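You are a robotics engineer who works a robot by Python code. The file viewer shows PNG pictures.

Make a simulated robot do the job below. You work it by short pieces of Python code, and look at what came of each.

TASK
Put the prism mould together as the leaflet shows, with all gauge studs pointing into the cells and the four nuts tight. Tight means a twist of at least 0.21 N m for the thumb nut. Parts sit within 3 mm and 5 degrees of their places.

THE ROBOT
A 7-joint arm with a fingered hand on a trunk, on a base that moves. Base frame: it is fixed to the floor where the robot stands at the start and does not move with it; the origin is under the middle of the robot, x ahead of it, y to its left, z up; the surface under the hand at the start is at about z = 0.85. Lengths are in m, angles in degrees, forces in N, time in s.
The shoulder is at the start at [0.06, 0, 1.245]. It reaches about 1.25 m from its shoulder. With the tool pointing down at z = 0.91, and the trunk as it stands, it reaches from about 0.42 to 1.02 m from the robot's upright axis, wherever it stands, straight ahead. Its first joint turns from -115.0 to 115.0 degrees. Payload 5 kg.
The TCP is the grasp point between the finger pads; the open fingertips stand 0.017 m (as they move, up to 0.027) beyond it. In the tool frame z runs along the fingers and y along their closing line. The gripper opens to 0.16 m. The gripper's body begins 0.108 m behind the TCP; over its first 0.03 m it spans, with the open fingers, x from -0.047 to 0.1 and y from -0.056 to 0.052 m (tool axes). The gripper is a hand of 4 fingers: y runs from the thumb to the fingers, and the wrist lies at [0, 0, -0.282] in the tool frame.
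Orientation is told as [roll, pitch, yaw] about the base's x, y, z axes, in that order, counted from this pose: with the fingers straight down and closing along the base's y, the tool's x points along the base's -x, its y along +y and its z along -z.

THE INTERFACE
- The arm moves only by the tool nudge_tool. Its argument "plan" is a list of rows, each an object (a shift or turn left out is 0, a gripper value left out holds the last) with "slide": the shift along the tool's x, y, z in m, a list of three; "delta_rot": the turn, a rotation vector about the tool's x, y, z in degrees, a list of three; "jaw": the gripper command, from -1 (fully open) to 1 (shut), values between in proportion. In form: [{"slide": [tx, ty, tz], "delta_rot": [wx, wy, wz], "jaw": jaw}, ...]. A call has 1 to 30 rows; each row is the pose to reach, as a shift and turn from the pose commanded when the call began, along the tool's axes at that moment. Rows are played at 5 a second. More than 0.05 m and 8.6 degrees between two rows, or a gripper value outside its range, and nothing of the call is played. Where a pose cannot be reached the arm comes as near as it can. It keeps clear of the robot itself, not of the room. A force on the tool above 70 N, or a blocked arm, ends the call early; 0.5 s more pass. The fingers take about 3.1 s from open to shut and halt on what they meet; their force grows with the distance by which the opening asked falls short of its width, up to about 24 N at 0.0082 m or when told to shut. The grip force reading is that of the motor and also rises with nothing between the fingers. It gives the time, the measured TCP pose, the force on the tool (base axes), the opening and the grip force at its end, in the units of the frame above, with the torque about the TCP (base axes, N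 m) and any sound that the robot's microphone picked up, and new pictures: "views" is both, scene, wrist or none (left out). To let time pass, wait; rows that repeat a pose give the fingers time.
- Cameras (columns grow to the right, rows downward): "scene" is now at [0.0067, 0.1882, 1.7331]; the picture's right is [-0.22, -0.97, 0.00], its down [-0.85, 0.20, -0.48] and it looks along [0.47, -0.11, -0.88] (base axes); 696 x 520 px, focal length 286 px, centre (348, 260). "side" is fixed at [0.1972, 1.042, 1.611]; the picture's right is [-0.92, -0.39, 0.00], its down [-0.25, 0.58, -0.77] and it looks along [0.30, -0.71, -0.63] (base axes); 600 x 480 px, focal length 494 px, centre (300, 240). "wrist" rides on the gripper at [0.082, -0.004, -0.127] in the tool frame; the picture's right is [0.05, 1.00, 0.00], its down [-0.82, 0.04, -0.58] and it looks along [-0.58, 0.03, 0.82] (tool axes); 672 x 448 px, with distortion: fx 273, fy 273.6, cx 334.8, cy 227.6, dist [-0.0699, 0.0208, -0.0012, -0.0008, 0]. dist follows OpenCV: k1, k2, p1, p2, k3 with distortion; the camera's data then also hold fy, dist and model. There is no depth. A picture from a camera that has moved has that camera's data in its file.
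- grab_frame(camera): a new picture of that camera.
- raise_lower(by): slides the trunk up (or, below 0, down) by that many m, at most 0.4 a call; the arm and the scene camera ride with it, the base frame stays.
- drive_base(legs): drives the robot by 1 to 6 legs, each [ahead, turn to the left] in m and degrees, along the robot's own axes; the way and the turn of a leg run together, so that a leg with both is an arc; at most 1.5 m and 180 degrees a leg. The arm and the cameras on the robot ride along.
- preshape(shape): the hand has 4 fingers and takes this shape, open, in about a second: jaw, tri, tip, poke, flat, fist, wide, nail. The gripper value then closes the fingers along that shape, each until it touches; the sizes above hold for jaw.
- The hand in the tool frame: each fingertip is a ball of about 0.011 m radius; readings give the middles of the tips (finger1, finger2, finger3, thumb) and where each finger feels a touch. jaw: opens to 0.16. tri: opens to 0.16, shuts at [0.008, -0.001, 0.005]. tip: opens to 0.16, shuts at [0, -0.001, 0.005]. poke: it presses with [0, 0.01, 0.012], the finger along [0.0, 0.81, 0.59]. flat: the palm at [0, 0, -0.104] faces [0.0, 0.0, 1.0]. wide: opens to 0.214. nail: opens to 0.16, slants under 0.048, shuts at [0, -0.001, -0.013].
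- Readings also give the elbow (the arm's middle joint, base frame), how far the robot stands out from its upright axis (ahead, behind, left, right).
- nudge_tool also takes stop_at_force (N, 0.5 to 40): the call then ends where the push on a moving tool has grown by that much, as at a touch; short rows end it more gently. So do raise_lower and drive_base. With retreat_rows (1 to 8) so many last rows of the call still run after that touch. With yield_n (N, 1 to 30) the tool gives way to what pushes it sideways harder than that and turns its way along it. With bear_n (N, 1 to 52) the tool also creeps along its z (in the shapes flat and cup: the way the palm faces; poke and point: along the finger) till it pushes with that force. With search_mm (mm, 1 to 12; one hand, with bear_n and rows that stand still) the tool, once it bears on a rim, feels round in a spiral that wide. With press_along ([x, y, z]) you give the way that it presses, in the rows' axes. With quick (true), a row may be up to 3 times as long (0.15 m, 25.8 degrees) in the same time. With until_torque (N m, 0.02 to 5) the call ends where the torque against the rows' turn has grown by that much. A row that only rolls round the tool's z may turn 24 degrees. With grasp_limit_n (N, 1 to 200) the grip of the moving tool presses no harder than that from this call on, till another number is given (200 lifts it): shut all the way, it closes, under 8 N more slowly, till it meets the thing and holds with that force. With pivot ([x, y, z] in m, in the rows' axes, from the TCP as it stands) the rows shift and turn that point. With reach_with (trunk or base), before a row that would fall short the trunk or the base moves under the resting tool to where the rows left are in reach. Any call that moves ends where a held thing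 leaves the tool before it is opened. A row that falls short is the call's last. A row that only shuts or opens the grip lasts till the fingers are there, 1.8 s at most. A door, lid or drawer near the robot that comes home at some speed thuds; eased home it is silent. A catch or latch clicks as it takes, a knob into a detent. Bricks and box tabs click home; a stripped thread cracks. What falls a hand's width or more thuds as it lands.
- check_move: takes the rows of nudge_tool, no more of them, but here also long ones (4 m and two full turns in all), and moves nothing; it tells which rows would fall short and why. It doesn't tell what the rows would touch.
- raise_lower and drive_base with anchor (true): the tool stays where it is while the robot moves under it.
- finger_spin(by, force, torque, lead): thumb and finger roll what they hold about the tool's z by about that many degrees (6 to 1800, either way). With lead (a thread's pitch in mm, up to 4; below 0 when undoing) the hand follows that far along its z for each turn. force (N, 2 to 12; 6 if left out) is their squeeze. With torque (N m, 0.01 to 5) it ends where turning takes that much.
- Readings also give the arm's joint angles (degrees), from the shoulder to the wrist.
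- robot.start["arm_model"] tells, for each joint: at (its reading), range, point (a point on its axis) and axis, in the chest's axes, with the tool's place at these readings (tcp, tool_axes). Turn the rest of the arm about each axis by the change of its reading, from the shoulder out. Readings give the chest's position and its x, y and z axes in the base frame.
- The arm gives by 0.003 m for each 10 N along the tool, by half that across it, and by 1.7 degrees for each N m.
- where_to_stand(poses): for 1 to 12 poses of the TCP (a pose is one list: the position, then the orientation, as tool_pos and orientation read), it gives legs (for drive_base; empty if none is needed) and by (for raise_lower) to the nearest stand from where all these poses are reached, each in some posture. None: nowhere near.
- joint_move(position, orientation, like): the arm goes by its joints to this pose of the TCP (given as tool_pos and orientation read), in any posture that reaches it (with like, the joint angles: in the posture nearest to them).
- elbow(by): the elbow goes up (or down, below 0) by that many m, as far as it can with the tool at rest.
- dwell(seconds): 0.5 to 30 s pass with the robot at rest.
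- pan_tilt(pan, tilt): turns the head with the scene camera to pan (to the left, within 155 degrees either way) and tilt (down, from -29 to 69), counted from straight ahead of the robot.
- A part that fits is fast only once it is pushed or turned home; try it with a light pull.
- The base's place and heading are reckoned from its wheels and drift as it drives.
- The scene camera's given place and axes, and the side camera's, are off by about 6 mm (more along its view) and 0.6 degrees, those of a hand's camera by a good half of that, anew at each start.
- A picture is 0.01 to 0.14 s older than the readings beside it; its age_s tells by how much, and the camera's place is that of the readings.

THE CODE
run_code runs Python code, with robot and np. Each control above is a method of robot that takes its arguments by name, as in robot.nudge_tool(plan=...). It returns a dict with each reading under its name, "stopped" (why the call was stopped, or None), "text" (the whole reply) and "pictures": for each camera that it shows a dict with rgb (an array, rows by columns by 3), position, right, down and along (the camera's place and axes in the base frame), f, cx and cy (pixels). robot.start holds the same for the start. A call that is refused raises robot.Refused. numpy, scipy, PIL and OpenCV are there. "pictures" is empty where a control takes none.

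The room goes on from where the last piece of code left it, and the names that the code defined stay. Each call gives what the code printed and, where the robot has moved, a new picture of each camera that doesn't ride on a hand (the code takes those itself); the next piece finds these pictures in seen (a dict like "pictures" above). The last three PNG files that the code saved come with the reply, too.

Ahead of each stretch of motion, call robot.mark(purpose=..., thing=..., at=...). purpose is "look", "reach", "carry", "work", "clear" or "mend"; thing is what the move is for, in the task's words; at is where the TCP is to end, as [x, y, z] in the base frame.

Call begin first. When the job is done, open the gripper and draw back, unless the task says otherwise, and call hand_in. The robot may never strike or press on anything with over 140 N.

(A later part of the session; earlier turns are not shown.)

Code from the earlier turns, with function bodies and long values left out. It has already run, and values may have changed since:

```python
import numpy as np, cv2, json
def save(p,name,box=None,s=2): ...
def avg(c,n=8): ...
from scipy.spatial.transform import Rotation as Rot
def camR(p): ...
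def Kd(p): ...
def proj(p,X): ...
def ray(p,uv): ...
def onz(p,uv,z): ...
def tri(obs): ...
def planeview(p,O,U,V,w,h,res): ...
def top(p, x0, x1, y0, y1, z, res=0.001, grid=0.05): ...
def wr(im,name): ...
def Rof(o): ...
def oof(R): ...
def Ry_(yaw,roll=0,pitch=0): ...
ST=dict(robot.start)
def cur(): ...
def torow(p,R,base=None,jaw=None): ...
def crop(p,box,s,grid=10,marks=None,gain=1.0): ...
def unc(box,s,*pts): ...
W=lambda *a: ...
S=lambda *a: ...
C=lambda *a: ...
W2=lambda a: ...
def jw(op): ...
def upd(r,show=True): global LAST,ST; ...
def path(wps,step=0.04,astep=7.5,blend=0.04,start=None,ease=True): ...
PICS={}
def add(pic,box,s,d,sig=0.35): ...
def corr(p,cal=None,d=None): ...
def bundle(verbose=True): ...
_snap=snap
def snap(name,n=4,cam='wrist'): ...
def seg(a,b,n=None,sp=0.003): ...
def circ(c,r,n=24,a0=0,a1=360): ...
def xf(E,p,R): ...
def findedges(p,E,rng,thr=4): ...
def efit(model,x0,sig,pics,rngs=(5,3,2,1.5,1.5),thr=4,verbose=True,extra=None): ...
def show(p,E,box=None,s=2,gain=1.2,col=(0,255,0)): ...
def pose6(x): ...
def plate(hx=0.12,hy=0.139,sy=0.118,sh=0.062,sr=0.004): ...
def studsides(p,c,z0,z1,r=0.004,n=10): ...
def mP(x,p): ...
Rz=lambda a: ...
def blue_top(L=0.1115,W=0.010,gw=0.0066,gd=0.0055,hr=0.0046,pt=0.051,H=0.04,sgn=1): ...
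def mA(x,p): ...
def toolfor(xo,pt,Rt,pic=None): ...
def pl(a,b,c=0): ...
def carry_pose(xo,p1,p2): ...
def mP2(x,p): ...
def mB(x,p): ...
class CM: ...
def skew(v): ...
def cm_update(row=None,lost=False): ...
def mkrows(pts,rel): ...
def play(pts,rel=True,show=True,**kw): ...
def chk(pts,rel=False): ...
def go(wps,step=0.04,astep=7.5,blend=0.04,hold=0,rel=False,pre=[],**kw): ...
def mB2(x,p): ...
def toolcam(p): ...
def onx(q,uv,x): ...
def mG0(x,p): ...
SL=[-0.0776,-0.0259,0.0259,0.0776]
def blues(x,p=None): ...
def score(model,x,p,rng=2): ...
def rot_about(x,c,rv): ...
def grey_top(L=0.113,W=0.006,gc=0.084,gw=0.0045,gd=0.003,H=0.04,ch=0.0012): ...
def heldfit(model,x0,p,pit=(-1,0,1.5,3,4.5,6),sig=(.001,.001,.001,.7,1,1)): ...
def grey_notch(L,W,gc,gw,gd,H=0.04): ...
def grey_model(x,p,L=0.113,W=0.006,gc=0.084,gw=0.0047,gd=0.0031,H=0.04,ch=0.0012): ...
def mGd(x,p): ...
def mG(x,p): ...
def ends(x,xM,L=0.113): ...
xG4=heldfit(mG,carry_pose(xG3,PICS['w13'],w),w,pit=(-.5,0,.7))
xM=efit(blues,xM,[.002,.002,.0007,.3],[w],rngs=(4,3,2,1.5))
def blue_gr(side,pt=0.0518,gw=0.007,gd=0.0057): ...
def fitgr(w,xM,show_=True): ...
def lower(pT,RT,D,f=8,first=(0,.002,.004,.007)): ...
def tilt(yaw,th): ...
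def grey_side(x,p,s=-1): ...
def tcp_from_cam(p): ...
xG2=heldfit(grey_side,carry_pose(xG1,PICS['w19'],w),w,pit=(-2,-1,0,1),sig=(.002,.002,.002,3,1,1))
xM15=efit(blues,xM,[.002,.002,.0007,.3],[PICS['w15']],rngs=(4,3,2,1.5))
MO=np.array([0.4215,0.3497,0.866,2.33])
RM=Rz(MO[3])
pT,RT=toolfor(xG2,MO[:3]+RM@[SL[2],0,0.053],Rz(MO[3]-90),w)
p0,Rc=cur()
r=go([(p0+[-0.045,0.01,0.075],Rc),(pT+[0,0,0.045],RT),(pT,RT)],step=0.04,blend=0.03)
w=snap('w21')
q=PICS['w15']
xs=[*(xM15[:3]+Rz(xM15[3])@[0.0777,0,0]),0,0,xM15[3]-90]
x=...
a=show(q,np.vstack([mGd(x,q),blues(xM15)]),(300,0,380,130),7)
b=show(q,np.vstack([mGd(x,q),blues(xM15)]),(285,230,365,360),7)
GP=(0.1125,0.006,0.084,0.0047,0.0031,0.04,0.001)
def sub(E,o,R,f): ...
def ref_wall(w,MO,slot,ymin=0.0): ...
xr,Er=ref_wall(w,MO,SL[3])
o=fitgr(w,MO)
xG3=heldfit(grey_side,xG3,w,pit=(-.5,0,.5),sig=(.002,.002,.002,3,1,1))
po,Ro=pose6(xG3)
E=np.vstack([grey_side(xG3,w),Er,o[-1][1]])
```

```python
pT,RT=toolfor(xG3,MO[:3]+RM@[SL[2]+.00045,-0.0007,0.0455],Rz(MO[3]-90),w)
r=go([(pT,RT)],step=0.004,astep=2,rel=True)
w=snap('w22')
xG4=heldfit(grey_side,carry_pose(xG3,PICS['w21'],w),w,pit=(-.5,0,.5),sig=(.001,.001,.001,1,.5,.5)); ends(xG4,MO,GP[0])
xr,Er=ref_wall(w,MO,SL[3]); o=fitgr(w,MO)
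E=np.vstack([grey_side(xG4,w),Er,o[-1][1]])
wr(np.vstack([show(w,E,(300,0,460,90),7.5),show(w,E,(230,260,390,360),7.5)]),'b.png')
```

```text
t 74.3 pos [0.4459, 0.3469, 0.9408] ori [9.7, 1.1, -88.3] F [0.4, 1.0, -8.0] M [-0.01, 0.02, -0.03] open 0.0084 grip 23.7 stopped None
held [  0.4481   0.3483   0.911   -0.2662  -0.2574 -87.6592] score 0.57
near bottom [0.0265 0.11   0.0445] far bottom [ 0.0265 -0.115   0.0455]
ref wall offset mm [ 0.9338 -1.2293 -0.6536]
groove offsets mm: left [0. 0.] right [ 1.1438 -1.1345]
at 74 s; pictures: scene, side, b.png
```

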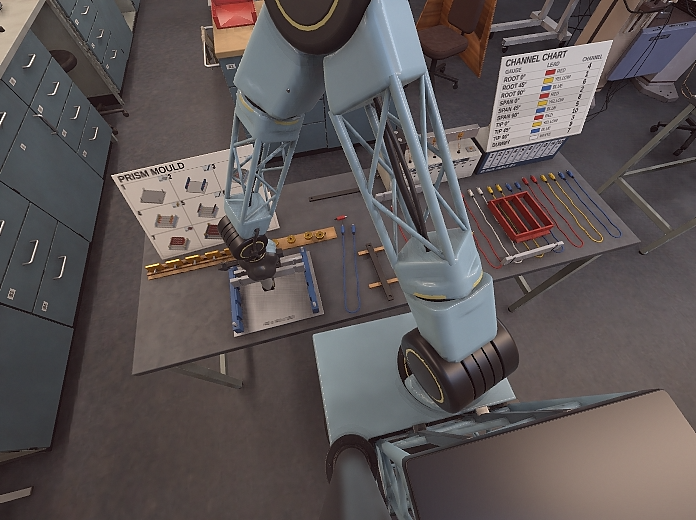

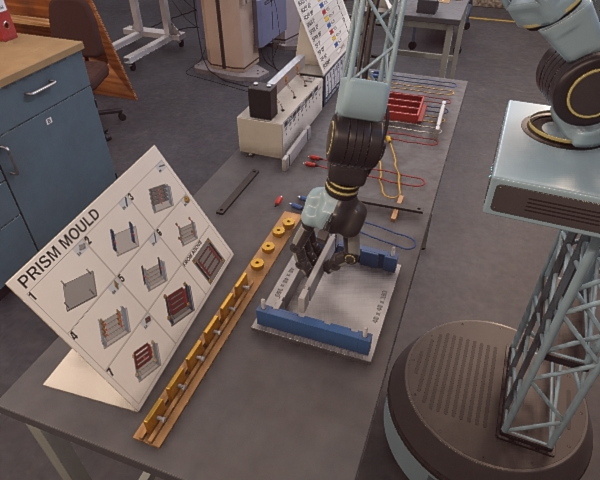

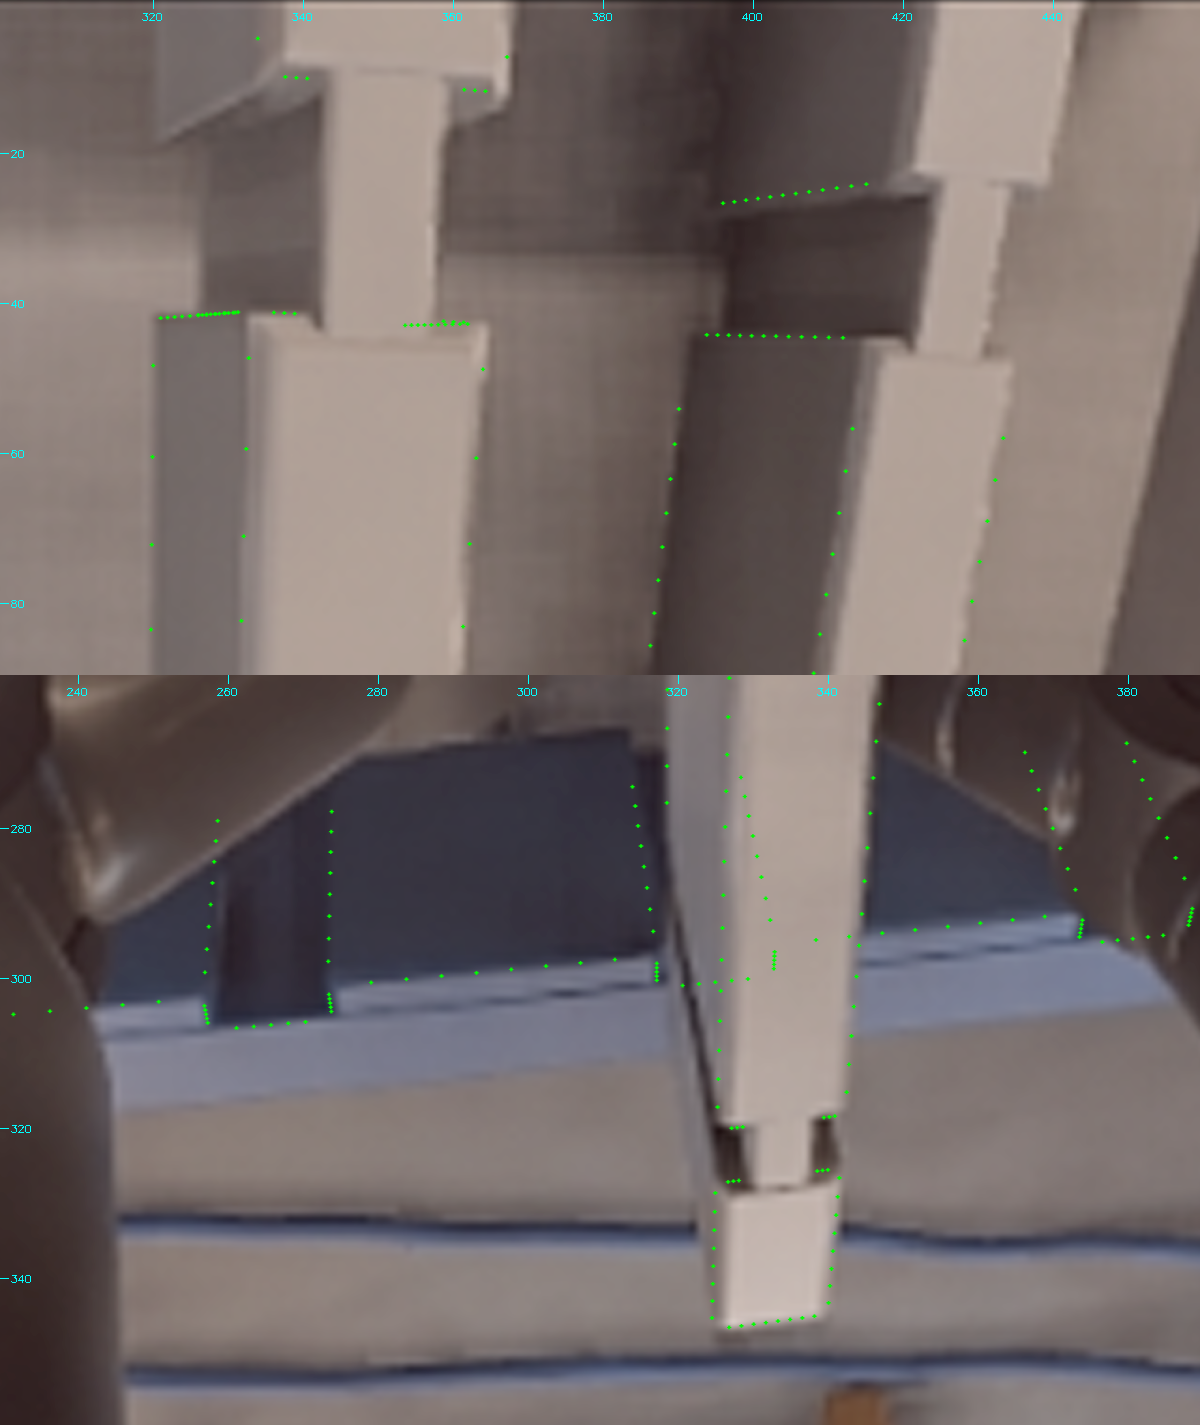

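```python
p0,Rc=cur()
r=lower(p0+RM@[0.0005,0.0012,-0.001],Rc,0.0445,10)
w=snap('w23'); save(w,'b.png'); print(r['fingertips'],r.get('touch'))
```

```text
t 77.4 pos [0.4453, 0.3476, 0.8937] ori [9.7, 1.1, -88.2] F [1.0, -0.3, -2.0] M [-0.06, -0.04, -0.02] open 0.0082 grip 23.9 stopped None
sank 0.0461 of 0.0445
[[0.0297, 0.013, 0.0064], [0.0005, 0.0133, 0.0061], [-0.0296, 0.0132, 0.0059], [-0.0004, -0.0158, 0.0035]] [[0.0295, 0.0053, 0.0051], [0.0007, 0.0058, 0.0032], [-0.0296, 0.0061, 0.0045], [0.0001, -0.0074, 0.0046]]
at 77 s; pictures: scene, side, b.png
```

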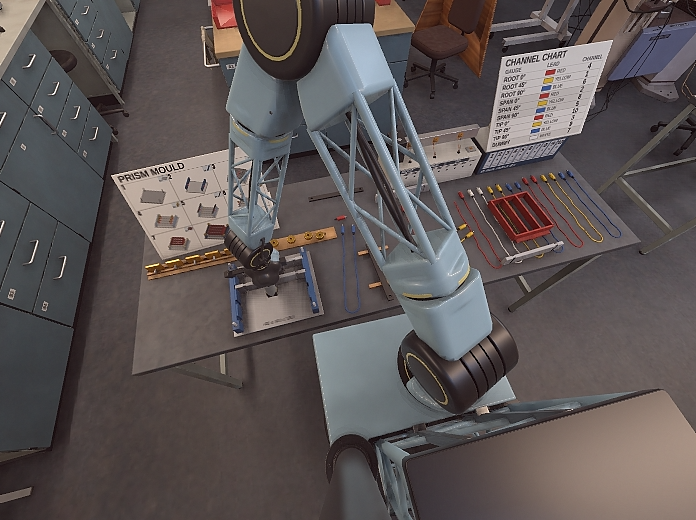

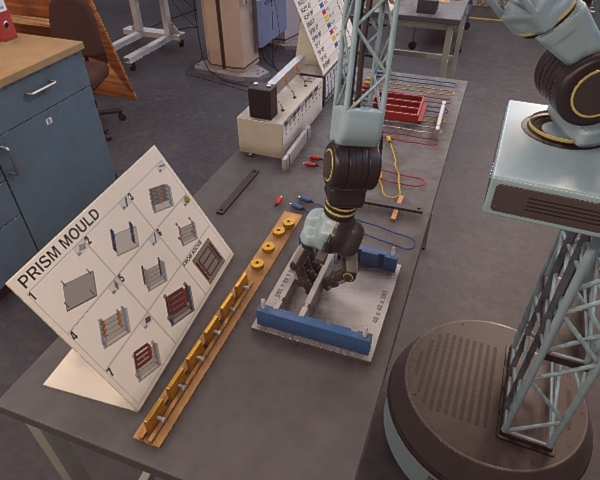

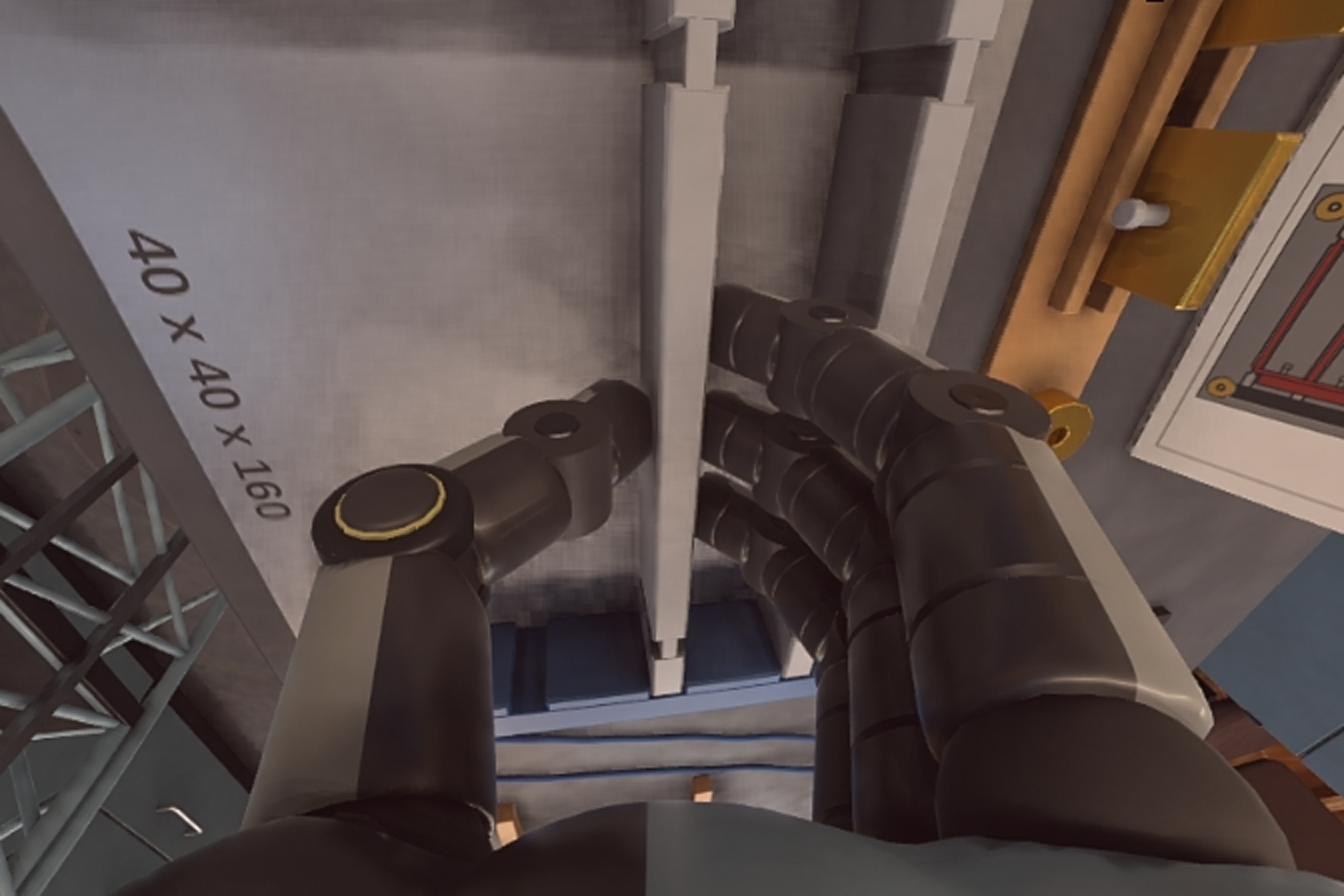

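```python
p0,Rc=cur()
robot.mark(purpose='clear',thing='second grey partition wall',at=[float(p0[0]),float(p0[1]),0.97])
play([(p0,Rc,0.025)])
RG=Ry_(-86.7); g=np.array([0.7232,-0.088,0.885])
robot.mark(purpose='reach',thing='third grey partition wall',at=g.tolist())
r=go([(p0+[-0.004,0,0.08],Rc),(g+[-0.005,0.03,0.085],RG),(g+[0,0.006,0.042],RG)],step=0.042,blend=0.035)
w=snap('w24'); save(w,'a.png')
xG=efit(mG,[0.727,-0.1895,0.8512,0,0,-86.7],[.003,.003,.001,.2,.2,1],[w],rngs=(8,5,3,2,1.5))
wr(show(w,mG(xG,w),(260,130,440,400),4),'b.png'); print(tcp_from_cam(w)[0])
```

```text
t 79.1 pos [0.4452, 0.3471, 0.8938] ori [9.7, 1.2, -88.2] F [-1.4, 0.1, 0.2] M [0.01, -0.02, -0.02] open 0.0249 grip 0.0 stopped None
t 82.5 pos [0.7225, -0.0832, 0.9262] ori [0.0, 0.1, -86.7] F [0.2, 0.1, 0.1] M [0.0, -0.01, 0.01] open 0.0253 grip 0.2 stopped None
fit [  0.7283  -0.191    0.8504   0.0285  -0.2027 -86.5753] 
 sd [0.0001 0.0003 0.0003 0.195  0.1217 0.0553] n 171 med 0.3 inl 0.75
[ 0.7243 -0.0833  0.9248]
at 83 s; pictures: scene, side, a.png, b.png
```

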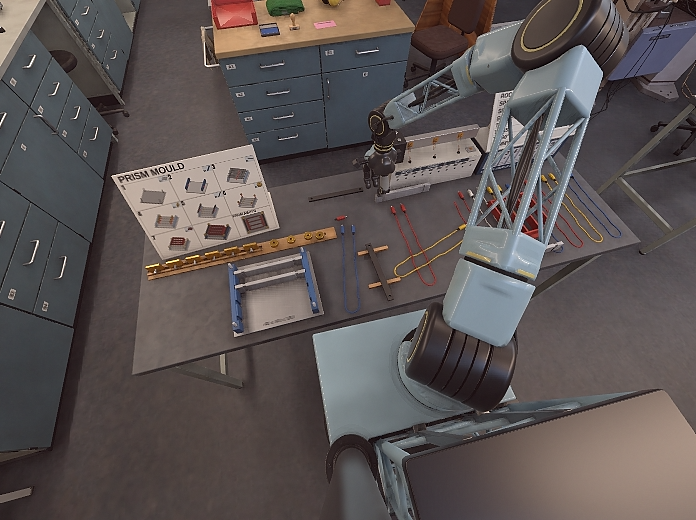

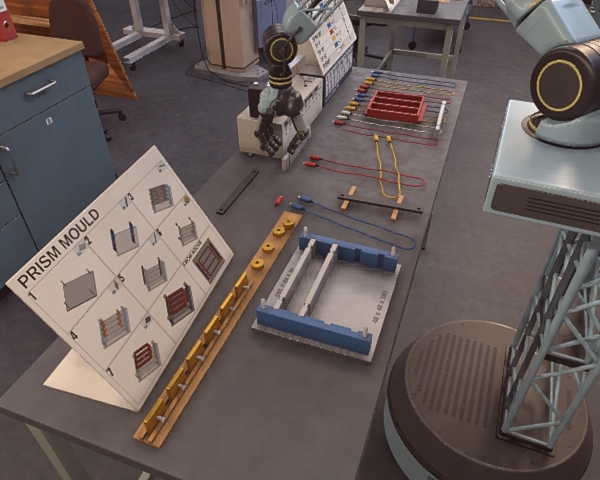

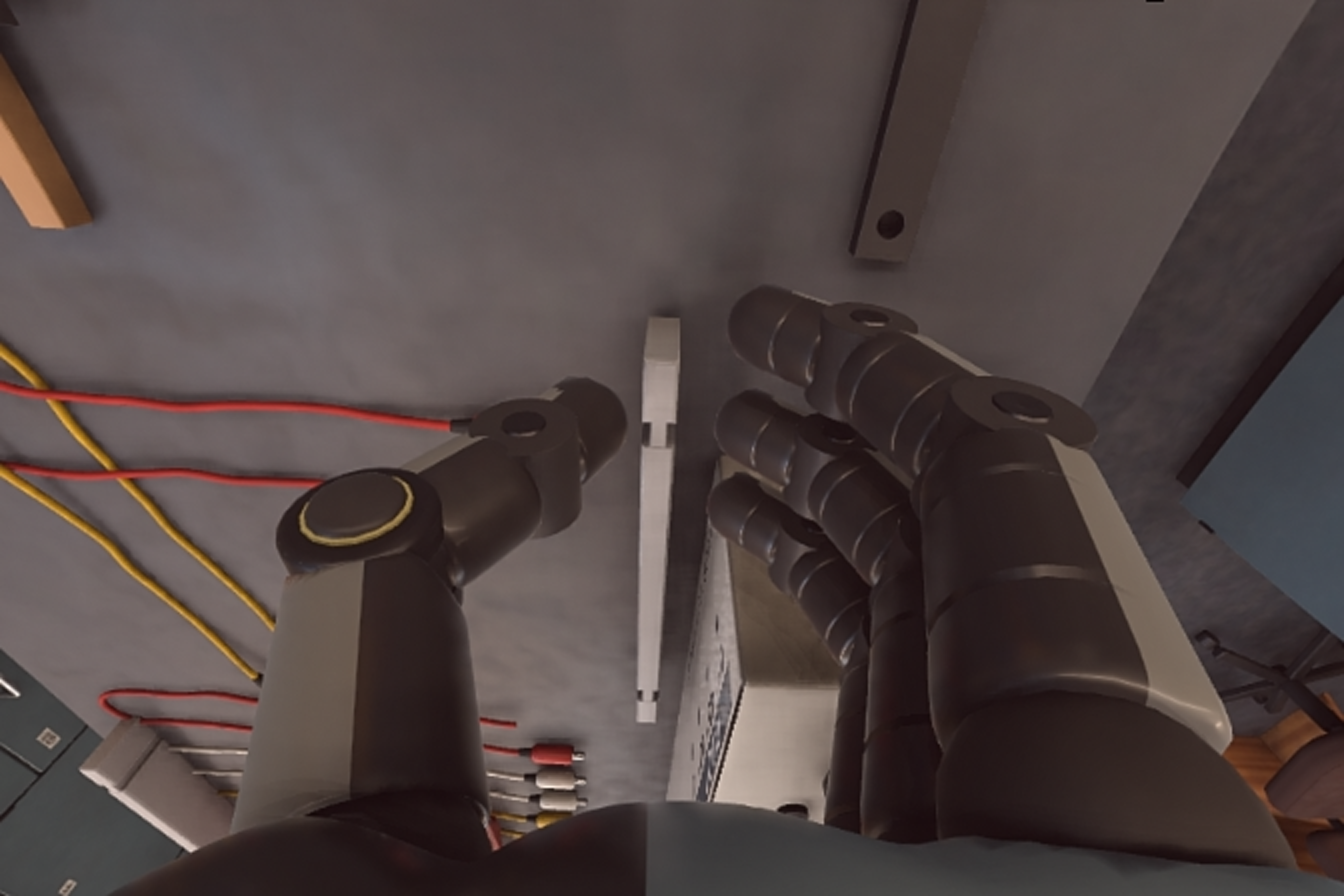

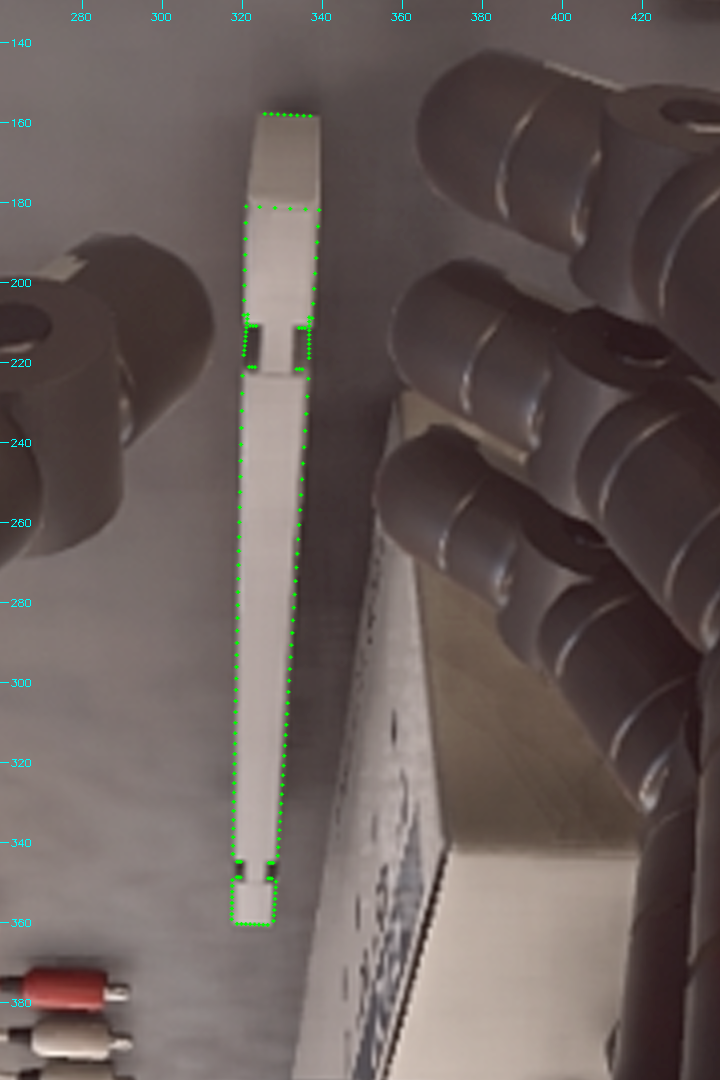

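```python
def snap(name,n=4,cam='wrist'):
    p=_snap(name,n,cam); p['cam']=cam; p.update(corr(p))
    if cam=='wrist':
        if not hasattr(CM,'off'):
            ws=[q for q in PICS.values() if q.get('cam','wrist')=='wrist']
            CM.off=np.median([q['Rt'].T@(q['pos0']-q['tcp']) for q in ws],0); CM.Rs=Rot.from_matrix([q['R0']@q['Rt'] for q in ws]).mean().as_matrix()
        U_,_,Vt=np.linalg.svd(p['R0'].T@CM.Rs); p['Rt']=U_@Vt; p['tcp_read']=p['tcp']; p['tcp']=p['pos0']-p['Rt']@CM.off
        ST['tool_pos']=p['tcp'].tolist(); ST['orientation']=oof(p['Rt']).tolist()
    return p
w=snap('w24'); print(onz(w,(360,227.5),0.8505),w['tcp'])
RG=Ry_(xG[5]); g=np.r_[xG[:2],0.884]+RG@[0.1015,0.0015,0]; print(g)
r=play(path([(g,RG,0.025)],step=0.012),stop_at_force=4)
assert not r['stopped']
p0,Rc=cur(); r=play([(p0,Rc,0.0065),(p0,Rc,0.0065)]); print(r['fingertips'],r.get('touch'))
robot.mark(purpose='work',thing='third grey partition wall',at=(g+RG@[0.102,0,0]).tolist())
p0,Rc=cur()
r=go([(p0+RG@[0.102,-0.002,0]+[0,0,0.0005],Rc)],step=0.016,rel=True)
w=snap('w25'); save(w,'a.png'); print(r['fingertips'],r.get('touch'))
```

```text
[ 0.754  -0.1411  0.8505] [ 0.7243 -0.0833  0.9248]
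[ 0.7237 -0.0896  0.884 ]
t 84.6 pos [0.7244, -0.0904, 0.8846] ori [0.1, 0.0, -86.7] F [0.4, -0.4, -0.2] M [0.03, 0.0, -0.01] open 0.0253 grip 0.0 stopped None
t 86.3 pos [0.7242, -0.0904, 0.8846] ori [0.0, -0.1, -86.5] F [-0.1, 0.1, 0.0] M [0.01, 0.01, 0.11] open 0.0109 grip 15.6 stopped None
[[0.0307, 0.0068, 0.0032], [-0.0002, 0.0149, 0.0048], [-0.0298, 0.0147, 0.0058], [0.0004, -0.0147, 0.0028]] [None, [-0.0002, 0.007, 0.0056], [-0.0302, 0.0076, 0.0053], [-0.0004, -0.0055, 0.0042]]
t 88.1 pos [0.7157, 0.0131, 0.8848] ori [0.1, -0.1, -86.5] F [-0.1, -1.5, -0.3] M [-0.03, -0.01, 0.01] open 0.0097 grip 9.6 stopped None
[[0.0299, 0.0103, 0.0035], [-0.0002, 0.0149, 0.0048], [-0.0303, 0.0128, 0.0061], [0.0001, -0.0153, 0.0028]] [None, [0.0014, 0.0068, 0.0058], [-0.0303, 0.0036, 0.0067], [-0.0005, -0.0058, 0.0037]]
at 88 s; pictures: scene, side, a.png
```

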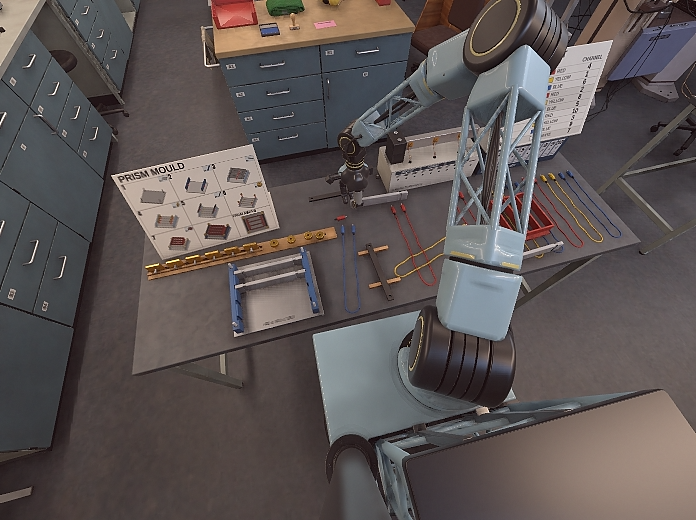

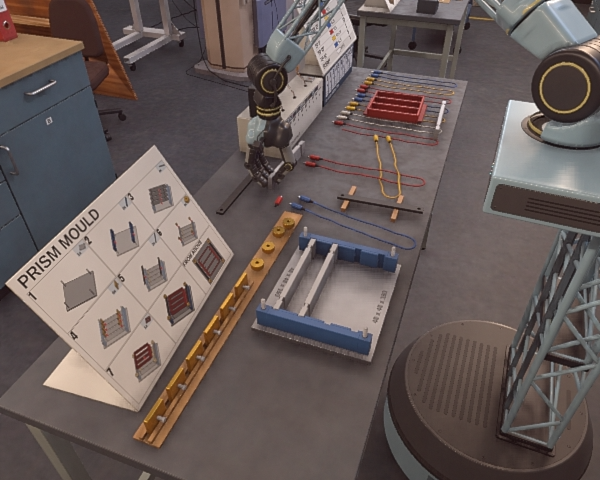

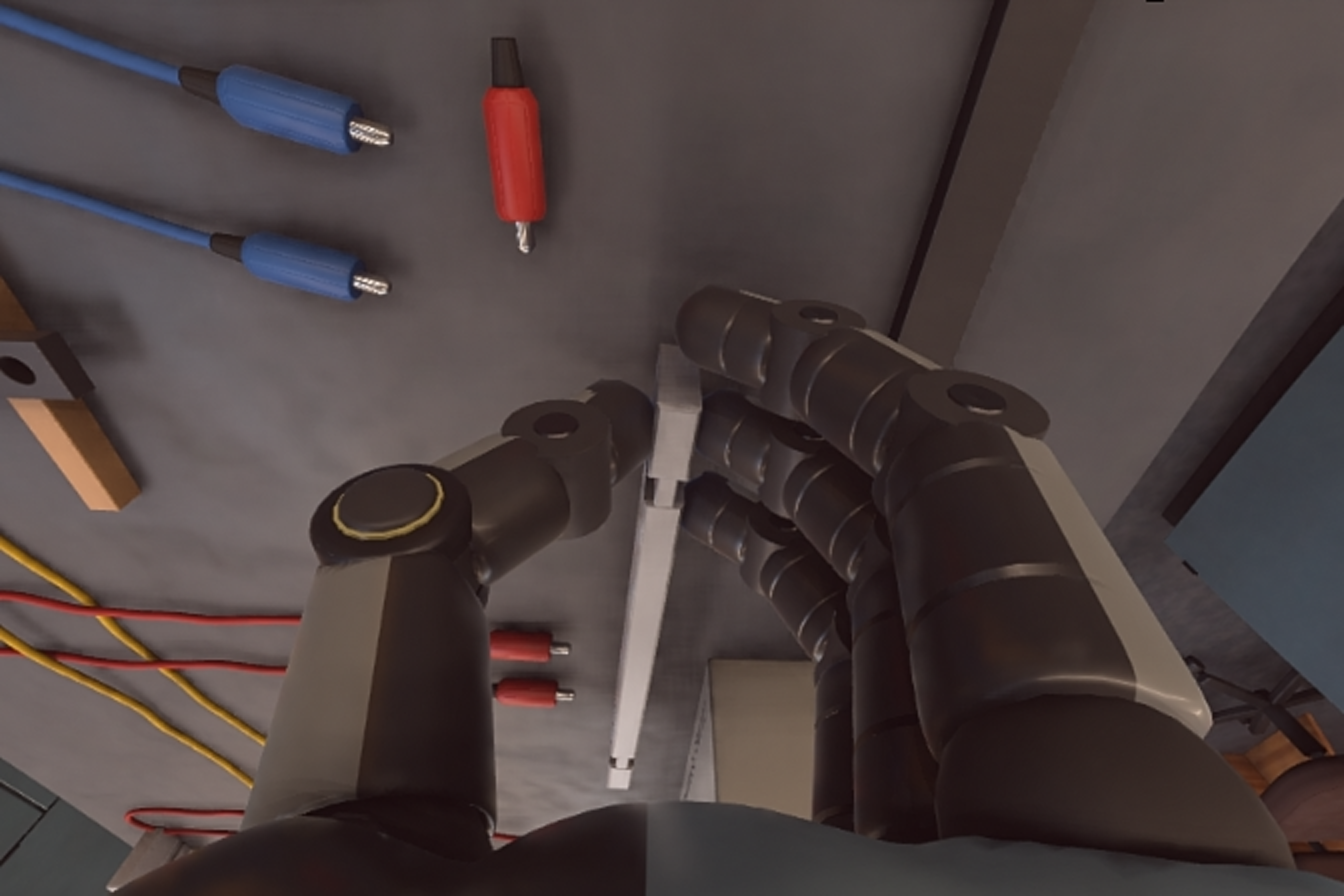

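```python
best=None
for a in(-91,-92,-93,-94):
    Rw=Rz(a); c=np.r_[w['tcp'][:2]+[0,0],0.851]+Rw@[0.1015,0,0]
    x=efit(mG,[*c,0,0,a],[.003,.003,.001,1,.2,1],[w],rngs=(6,4,2,1.5),verbose=False); s=score(mG,x,w); print(x,s)
    if best is None or s>best[0]: best=(s,x)
xG=best[1]; wr(show(w,mG(xG,w),(260,150,400,400),4),'b.png')
assert best[0]>0.5
RG=Ry_(xG[5]); g=np.r_[xG[:2],0.884]+RG@[0.006,0.0015,0]; print(g)
robot.mark(purpose='reach',thing='third grey partition wall',at=g.tolist())
p0,Rc=cur(); play([(p0,Rc,0.03)])
p0,Rc=cur()
r=go([(p0+(g-p0)*0.2,RG),(g,RG)],step=0.022,astep=4,rel=True)
w=snap('w26'); save(w,'a.png')
xG=efit(mG,xG,[.002,.002,.001,1,.2,1],[w],rngs=(4,2,1.5)); print(w['Rt'].T@(xG[:3]-w['tcp']), oof(w['Rt']))
```

```text
[  0.7166  -0.089    0.8503   2.4492  -0.1975 -90.9651] 0.5511363636363636
[  0.716   -0.089    0.8502   1.5164  -0.2128 -90.9615] 0.5625
[  0.7118  -0.0888   0.8502   1.89    -0.0255 -94.3626] 0.2840909090909091
[  0.7112  -0.0875   0.8539   1.6258  -0.3845 -94.5565] 0.26136363636363635
[ 0.7176 -0.083   0.884 ]
t 89.5 pos [0.7155, 0.0132, 0.885] ori [0.0, -0.1, -86.5] F [-0.1, 0.4, -0.6] M [0.03, 0.0, -0.01] open 0.0304 grip 0.0 stopped None
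t 91.5 pos [0.7175, -0.0839, 0.885] ori [0.0, 0.0, -90.8] F [0.2, -0.7, 0.1] M [0.0, -0.03, 0.0] open 0.0307 grip 0.1 stopped None
fit [  0.7176  -0.0881   0.8501   2.8944  -0.2741 -91.0202] 
 sd [0.0002 0.0001 0.0003 0.3575 0.1463 0.0357] n 149 med 0.3 inl 0.72
[-0.0048 -0.0004  0.0353] [  0.1267  -0.0852 -90.8542]
at 91 s; pictures: scene, side, b.png, a.png
```

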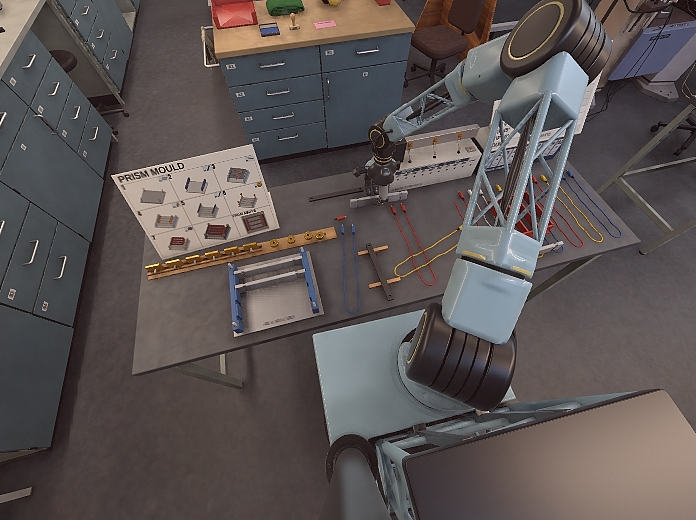

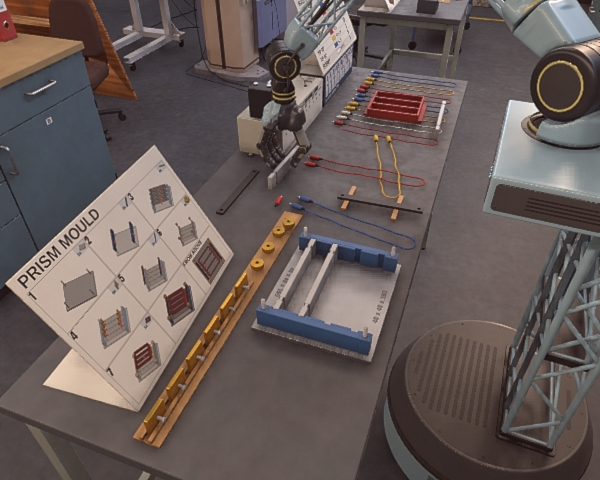

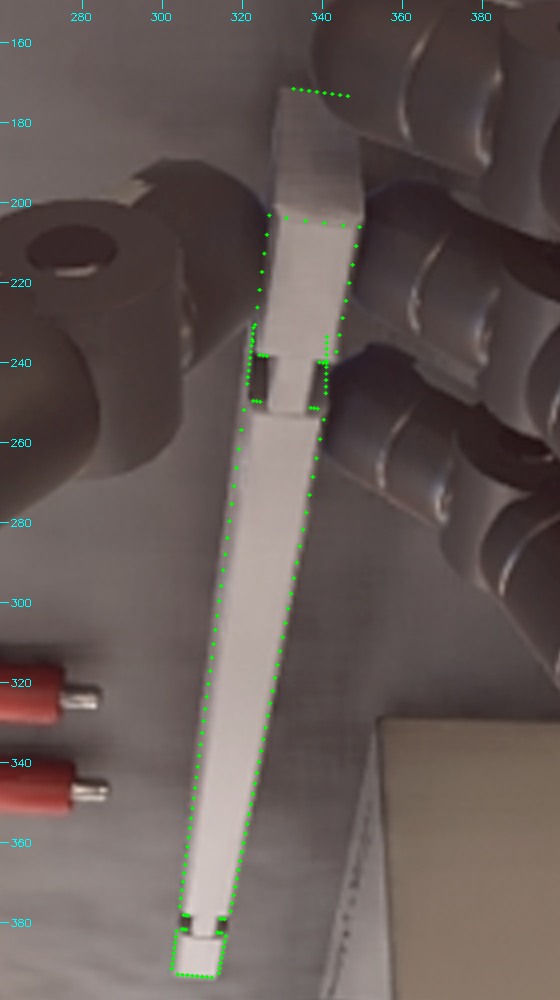

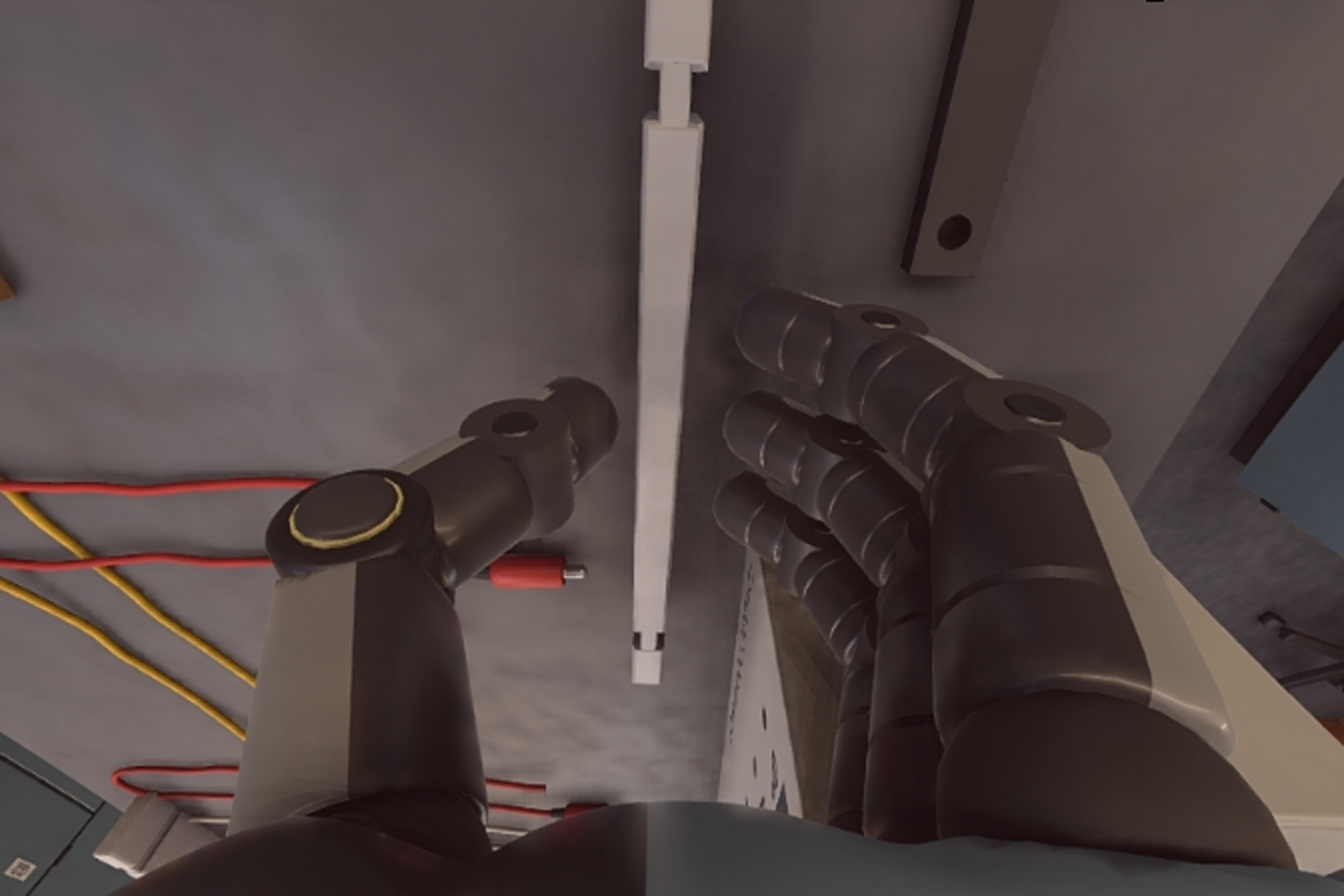

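```python
xG=efit(mG,[xG[0]-.0018,xG[1],0.8505,0,0,xG[5]],[.002,.002,.001,.05,.1,1],[w],rngs=(4,2,1.5))
p0,Rc=cur(); RG=tilt(xG[5],3.4); g=np.r_[xG[:2],0.8845]+Ry_(xG[5])@[0.005,0.0015,0]
r=play([(g,RG,0.02),(g,RG,0.0),(g,RG,0.0),(g,RG,0.0)]); print(r['fingertips'],r.get('touch'))
w=snap('w27')
xG1=efit(mG,xG,[.002,.002,.001,.05,.2,1],[w],rngs=(4,2,1.5))
assert 0.004<r['opening']<0.014
pT,RT=toolfor(xG1,MO[:3]+RM@[SL[1]+0.0005,-0.0007,0.048],Rz(MO[3]-90),w); print(pT,oof(RT))
robot.mark(purpose='carry',thing='third grey partition wall',at=(pT-[0,0,.048]).tolist())
p0,Rc=cur()
r=go([(p0+[-0.005,0.008,0.11],Rc),(pT+[0,0,0.05],RT),(pT,RT)],step=0.036,blend=0.03)
w=snap('w28'); save(w,'a.png'); print(r['fingertips'],r.get('touch'))
xG2=heldfit(mG,carry_pose(xG1,PICS['w27'],w),w,pit=(-.5,0,.7,1.5),sig=(.001,.001,.001,.1,.5,.5)); ends(xG2,MO,GP[0])
xr,Er=ref_wall(w,MO,SL[2]); o=fitgr(w,MO)
E=np.vstack([mG(xG2,w),Er,o[-1][1]])
wr(np.vstack([show(w,E,(300,0,460,90),7.5),show(w,E,(230,260,390,360),7.5)]),'b.png')
```

```text
fit [  0.7156  -0.0871   0.8507   0.0032  -0.0694 -91.0122] 
 sd [0.0001 0.0001 0.0002 0.0495 0.0902 0.0345] n 148 med 0.25 inl 0.68
t 93.5 pos [0.7179, -0.0834, 0.8842] ori [3.4, 0.1, -91.1] F [2.4, -0.1, 0.2] M [-0.03, -0.03, 0.04] open 0.01 grip 24.3 stopped None
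[[0.031, 0.0089, 0.0068], [0.0003, 0.0095, 0.0056], [-0.0297, 0.0097, 0.0056], [0.0008, -0.0203, 0.0026]] [[0.0303, 0.0025, 0.0049], [0.0003, 0.0024, 0.005], [-0.0296, 0.0019, 0.0062], [-0.0003, -0.0095, 0.0036]]
fit [  0.715   -0.0879   0.8508   0.0131  -0.3634 -91.0223] 
 sd [0.0001 0.0001 0.0003 0.0497 0.1424 0.0377] n 152 med 0.34 inl 0.7
[0.3986 0.3532 0.9472] [  3.4787   0.2479 -87.8341]
t 98.0 pos [0.3987, 0.3521, 0.945] ori [3.3, 0.4, -87.6] F [-0.3, -0.3, -6.7] M [0.04, -0.02, 0.0] open 0.0093 grip 24.3 stopped None
[[0.031, 0.0089, 0.0068], [0.0003, 0.0095, 0.0056], [-0.0298, 0.0087, 0.0052], [-0.0003, -0.0192, 0.0028]] [[0.0303, 0.0027, 0.0049], [-0.0004, 0.0027, 0.005], [-0.0301, 0.0012, 0.0059], [-0.0001, -0.0102, 0.0038]]
held [  0.3958   0.3478   0.9122  -0.1607   0.865  -88.1028] score 0.5
near bottom [-0.0249  0.1117  0.0479] far bottom [-0.0266 -0.1133  0.0445]
ref wall offset mm [ 1.0617 -0.3508 -0.2919]
groove offsets mm: left [-0.9581  0.7097] right [ 0.4569 -2.232 ]
at 98 s; pictures: scene, side, a.png, b.png
```

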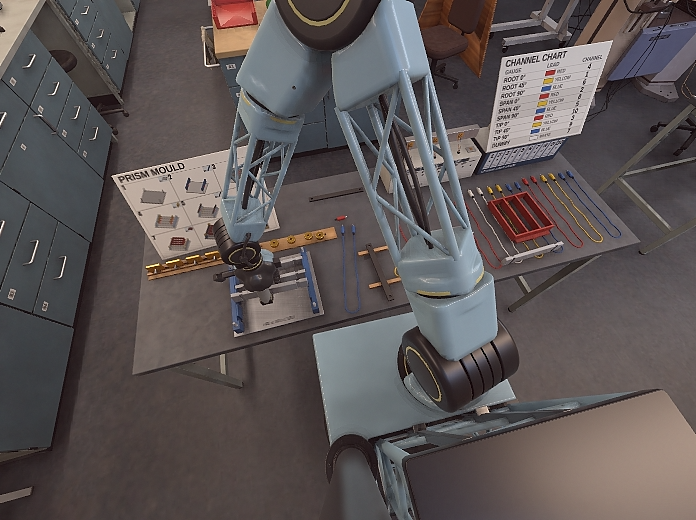

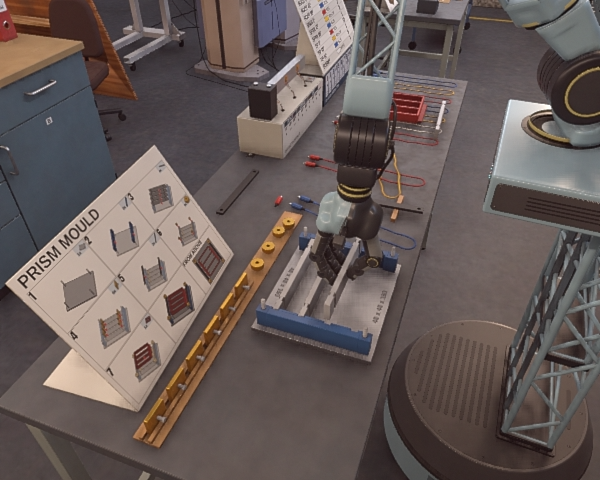

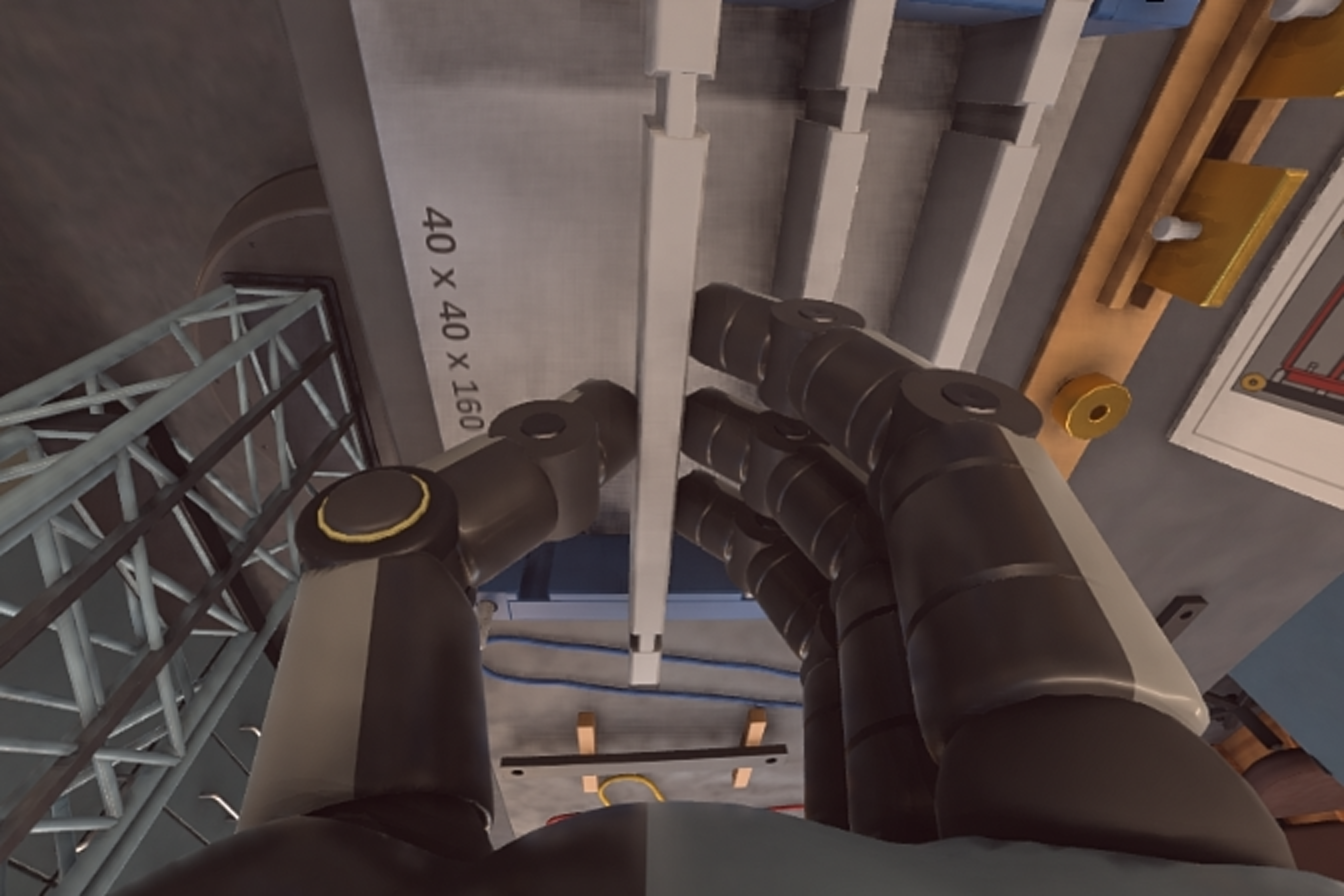

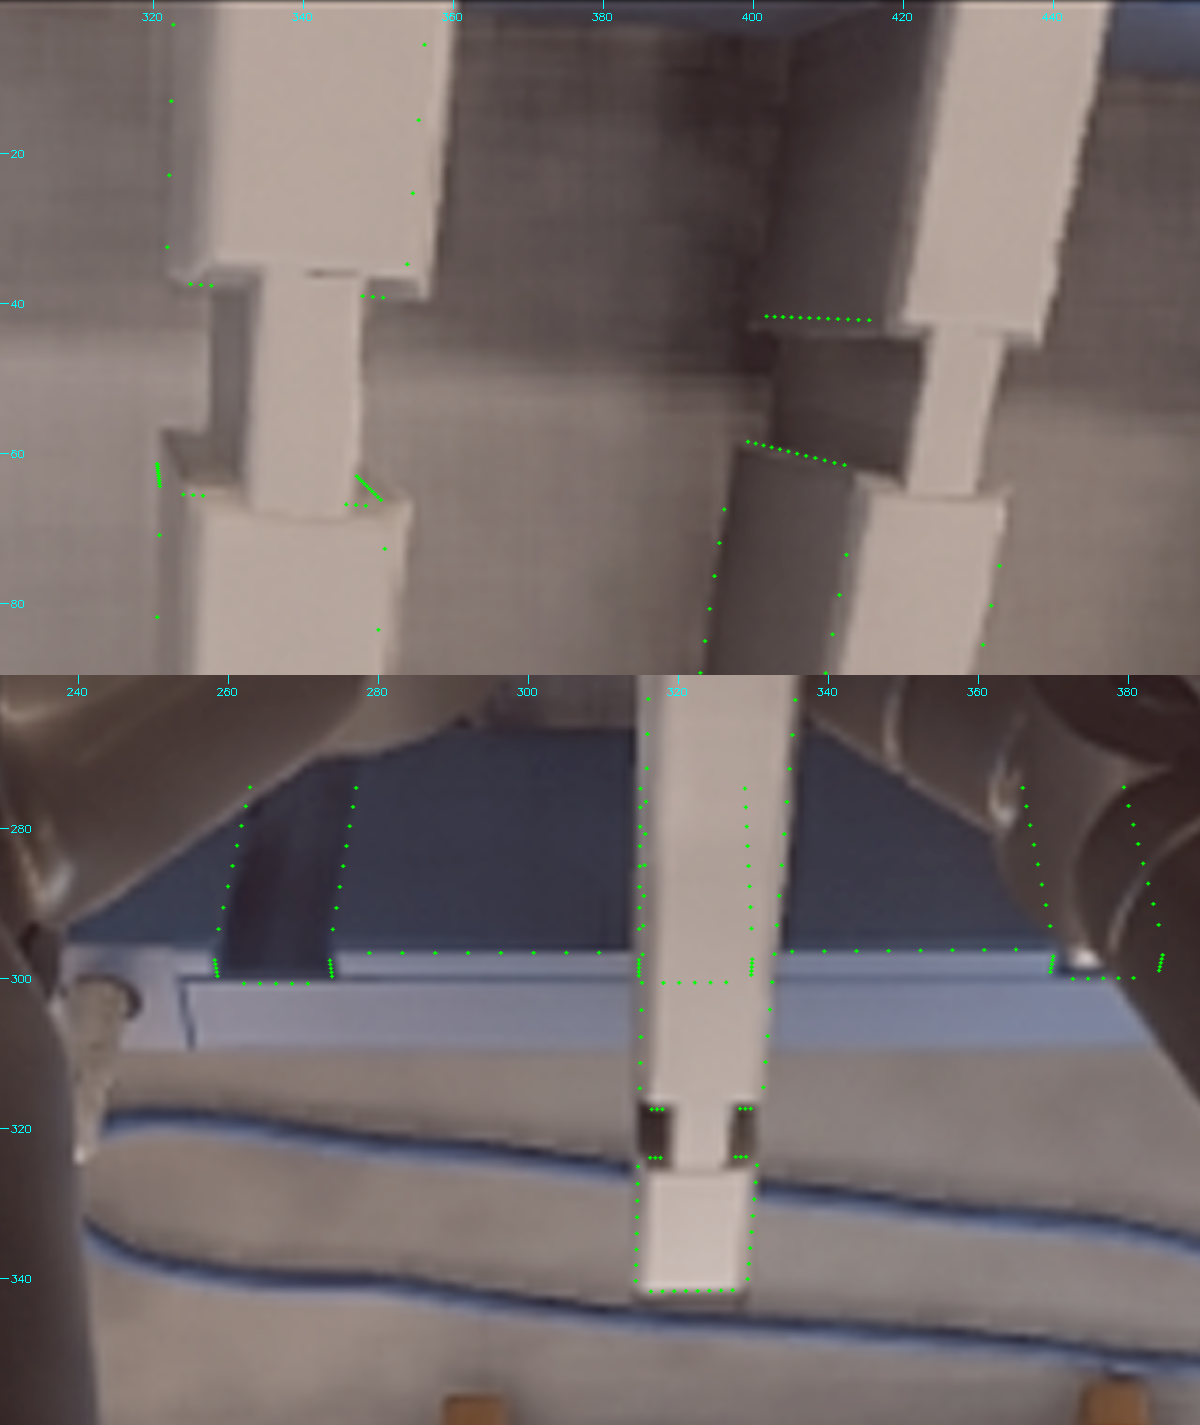

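```python
def wallfit(x0,w,rolls=(-3,-1.5,0,1.5,3),pit=(-.7,0,.7)):
    best=None
    for ro in rolls:
        for dx in(-.001,0,.001):
            xs=rot_about(x0,x0[:3],pose6(x0)[1][:,0]*ro); xs[:3]+=pose6(x0)[1][:,1]*dx
            x=efit(grey_side,xs,[.001,.001,.001,1.5,.5,.5],[w],rngs=(2.5,1.5,1.5),verbose=False); s=score(grey_side,x,w)
            if best is None or s>best[0]: best=(s,x)
    print('held',best[1].round(4),'score',round(best[0],2)); return best[1]
xG2=wallfit(xG2,w); ends(xG2,MO,GP[0])
E=np.vstack([grey_side(xG2,w),Er,o[-1][1]])
wr(np.vstack([show(w,E,(300,0,460,90),7.5),show(w,E,(230,260,390,360),7.5)]),'b.png')
```

```text
held [  0.3959   0.349    0.9138   0.4741   1.4612 -88.2814] score 0.56
near bottom [-0.0244  0.1127  0.0507] far bottom [-0.0268 -0.1122  0.0449]
at 98 s; pictures: b.png
```

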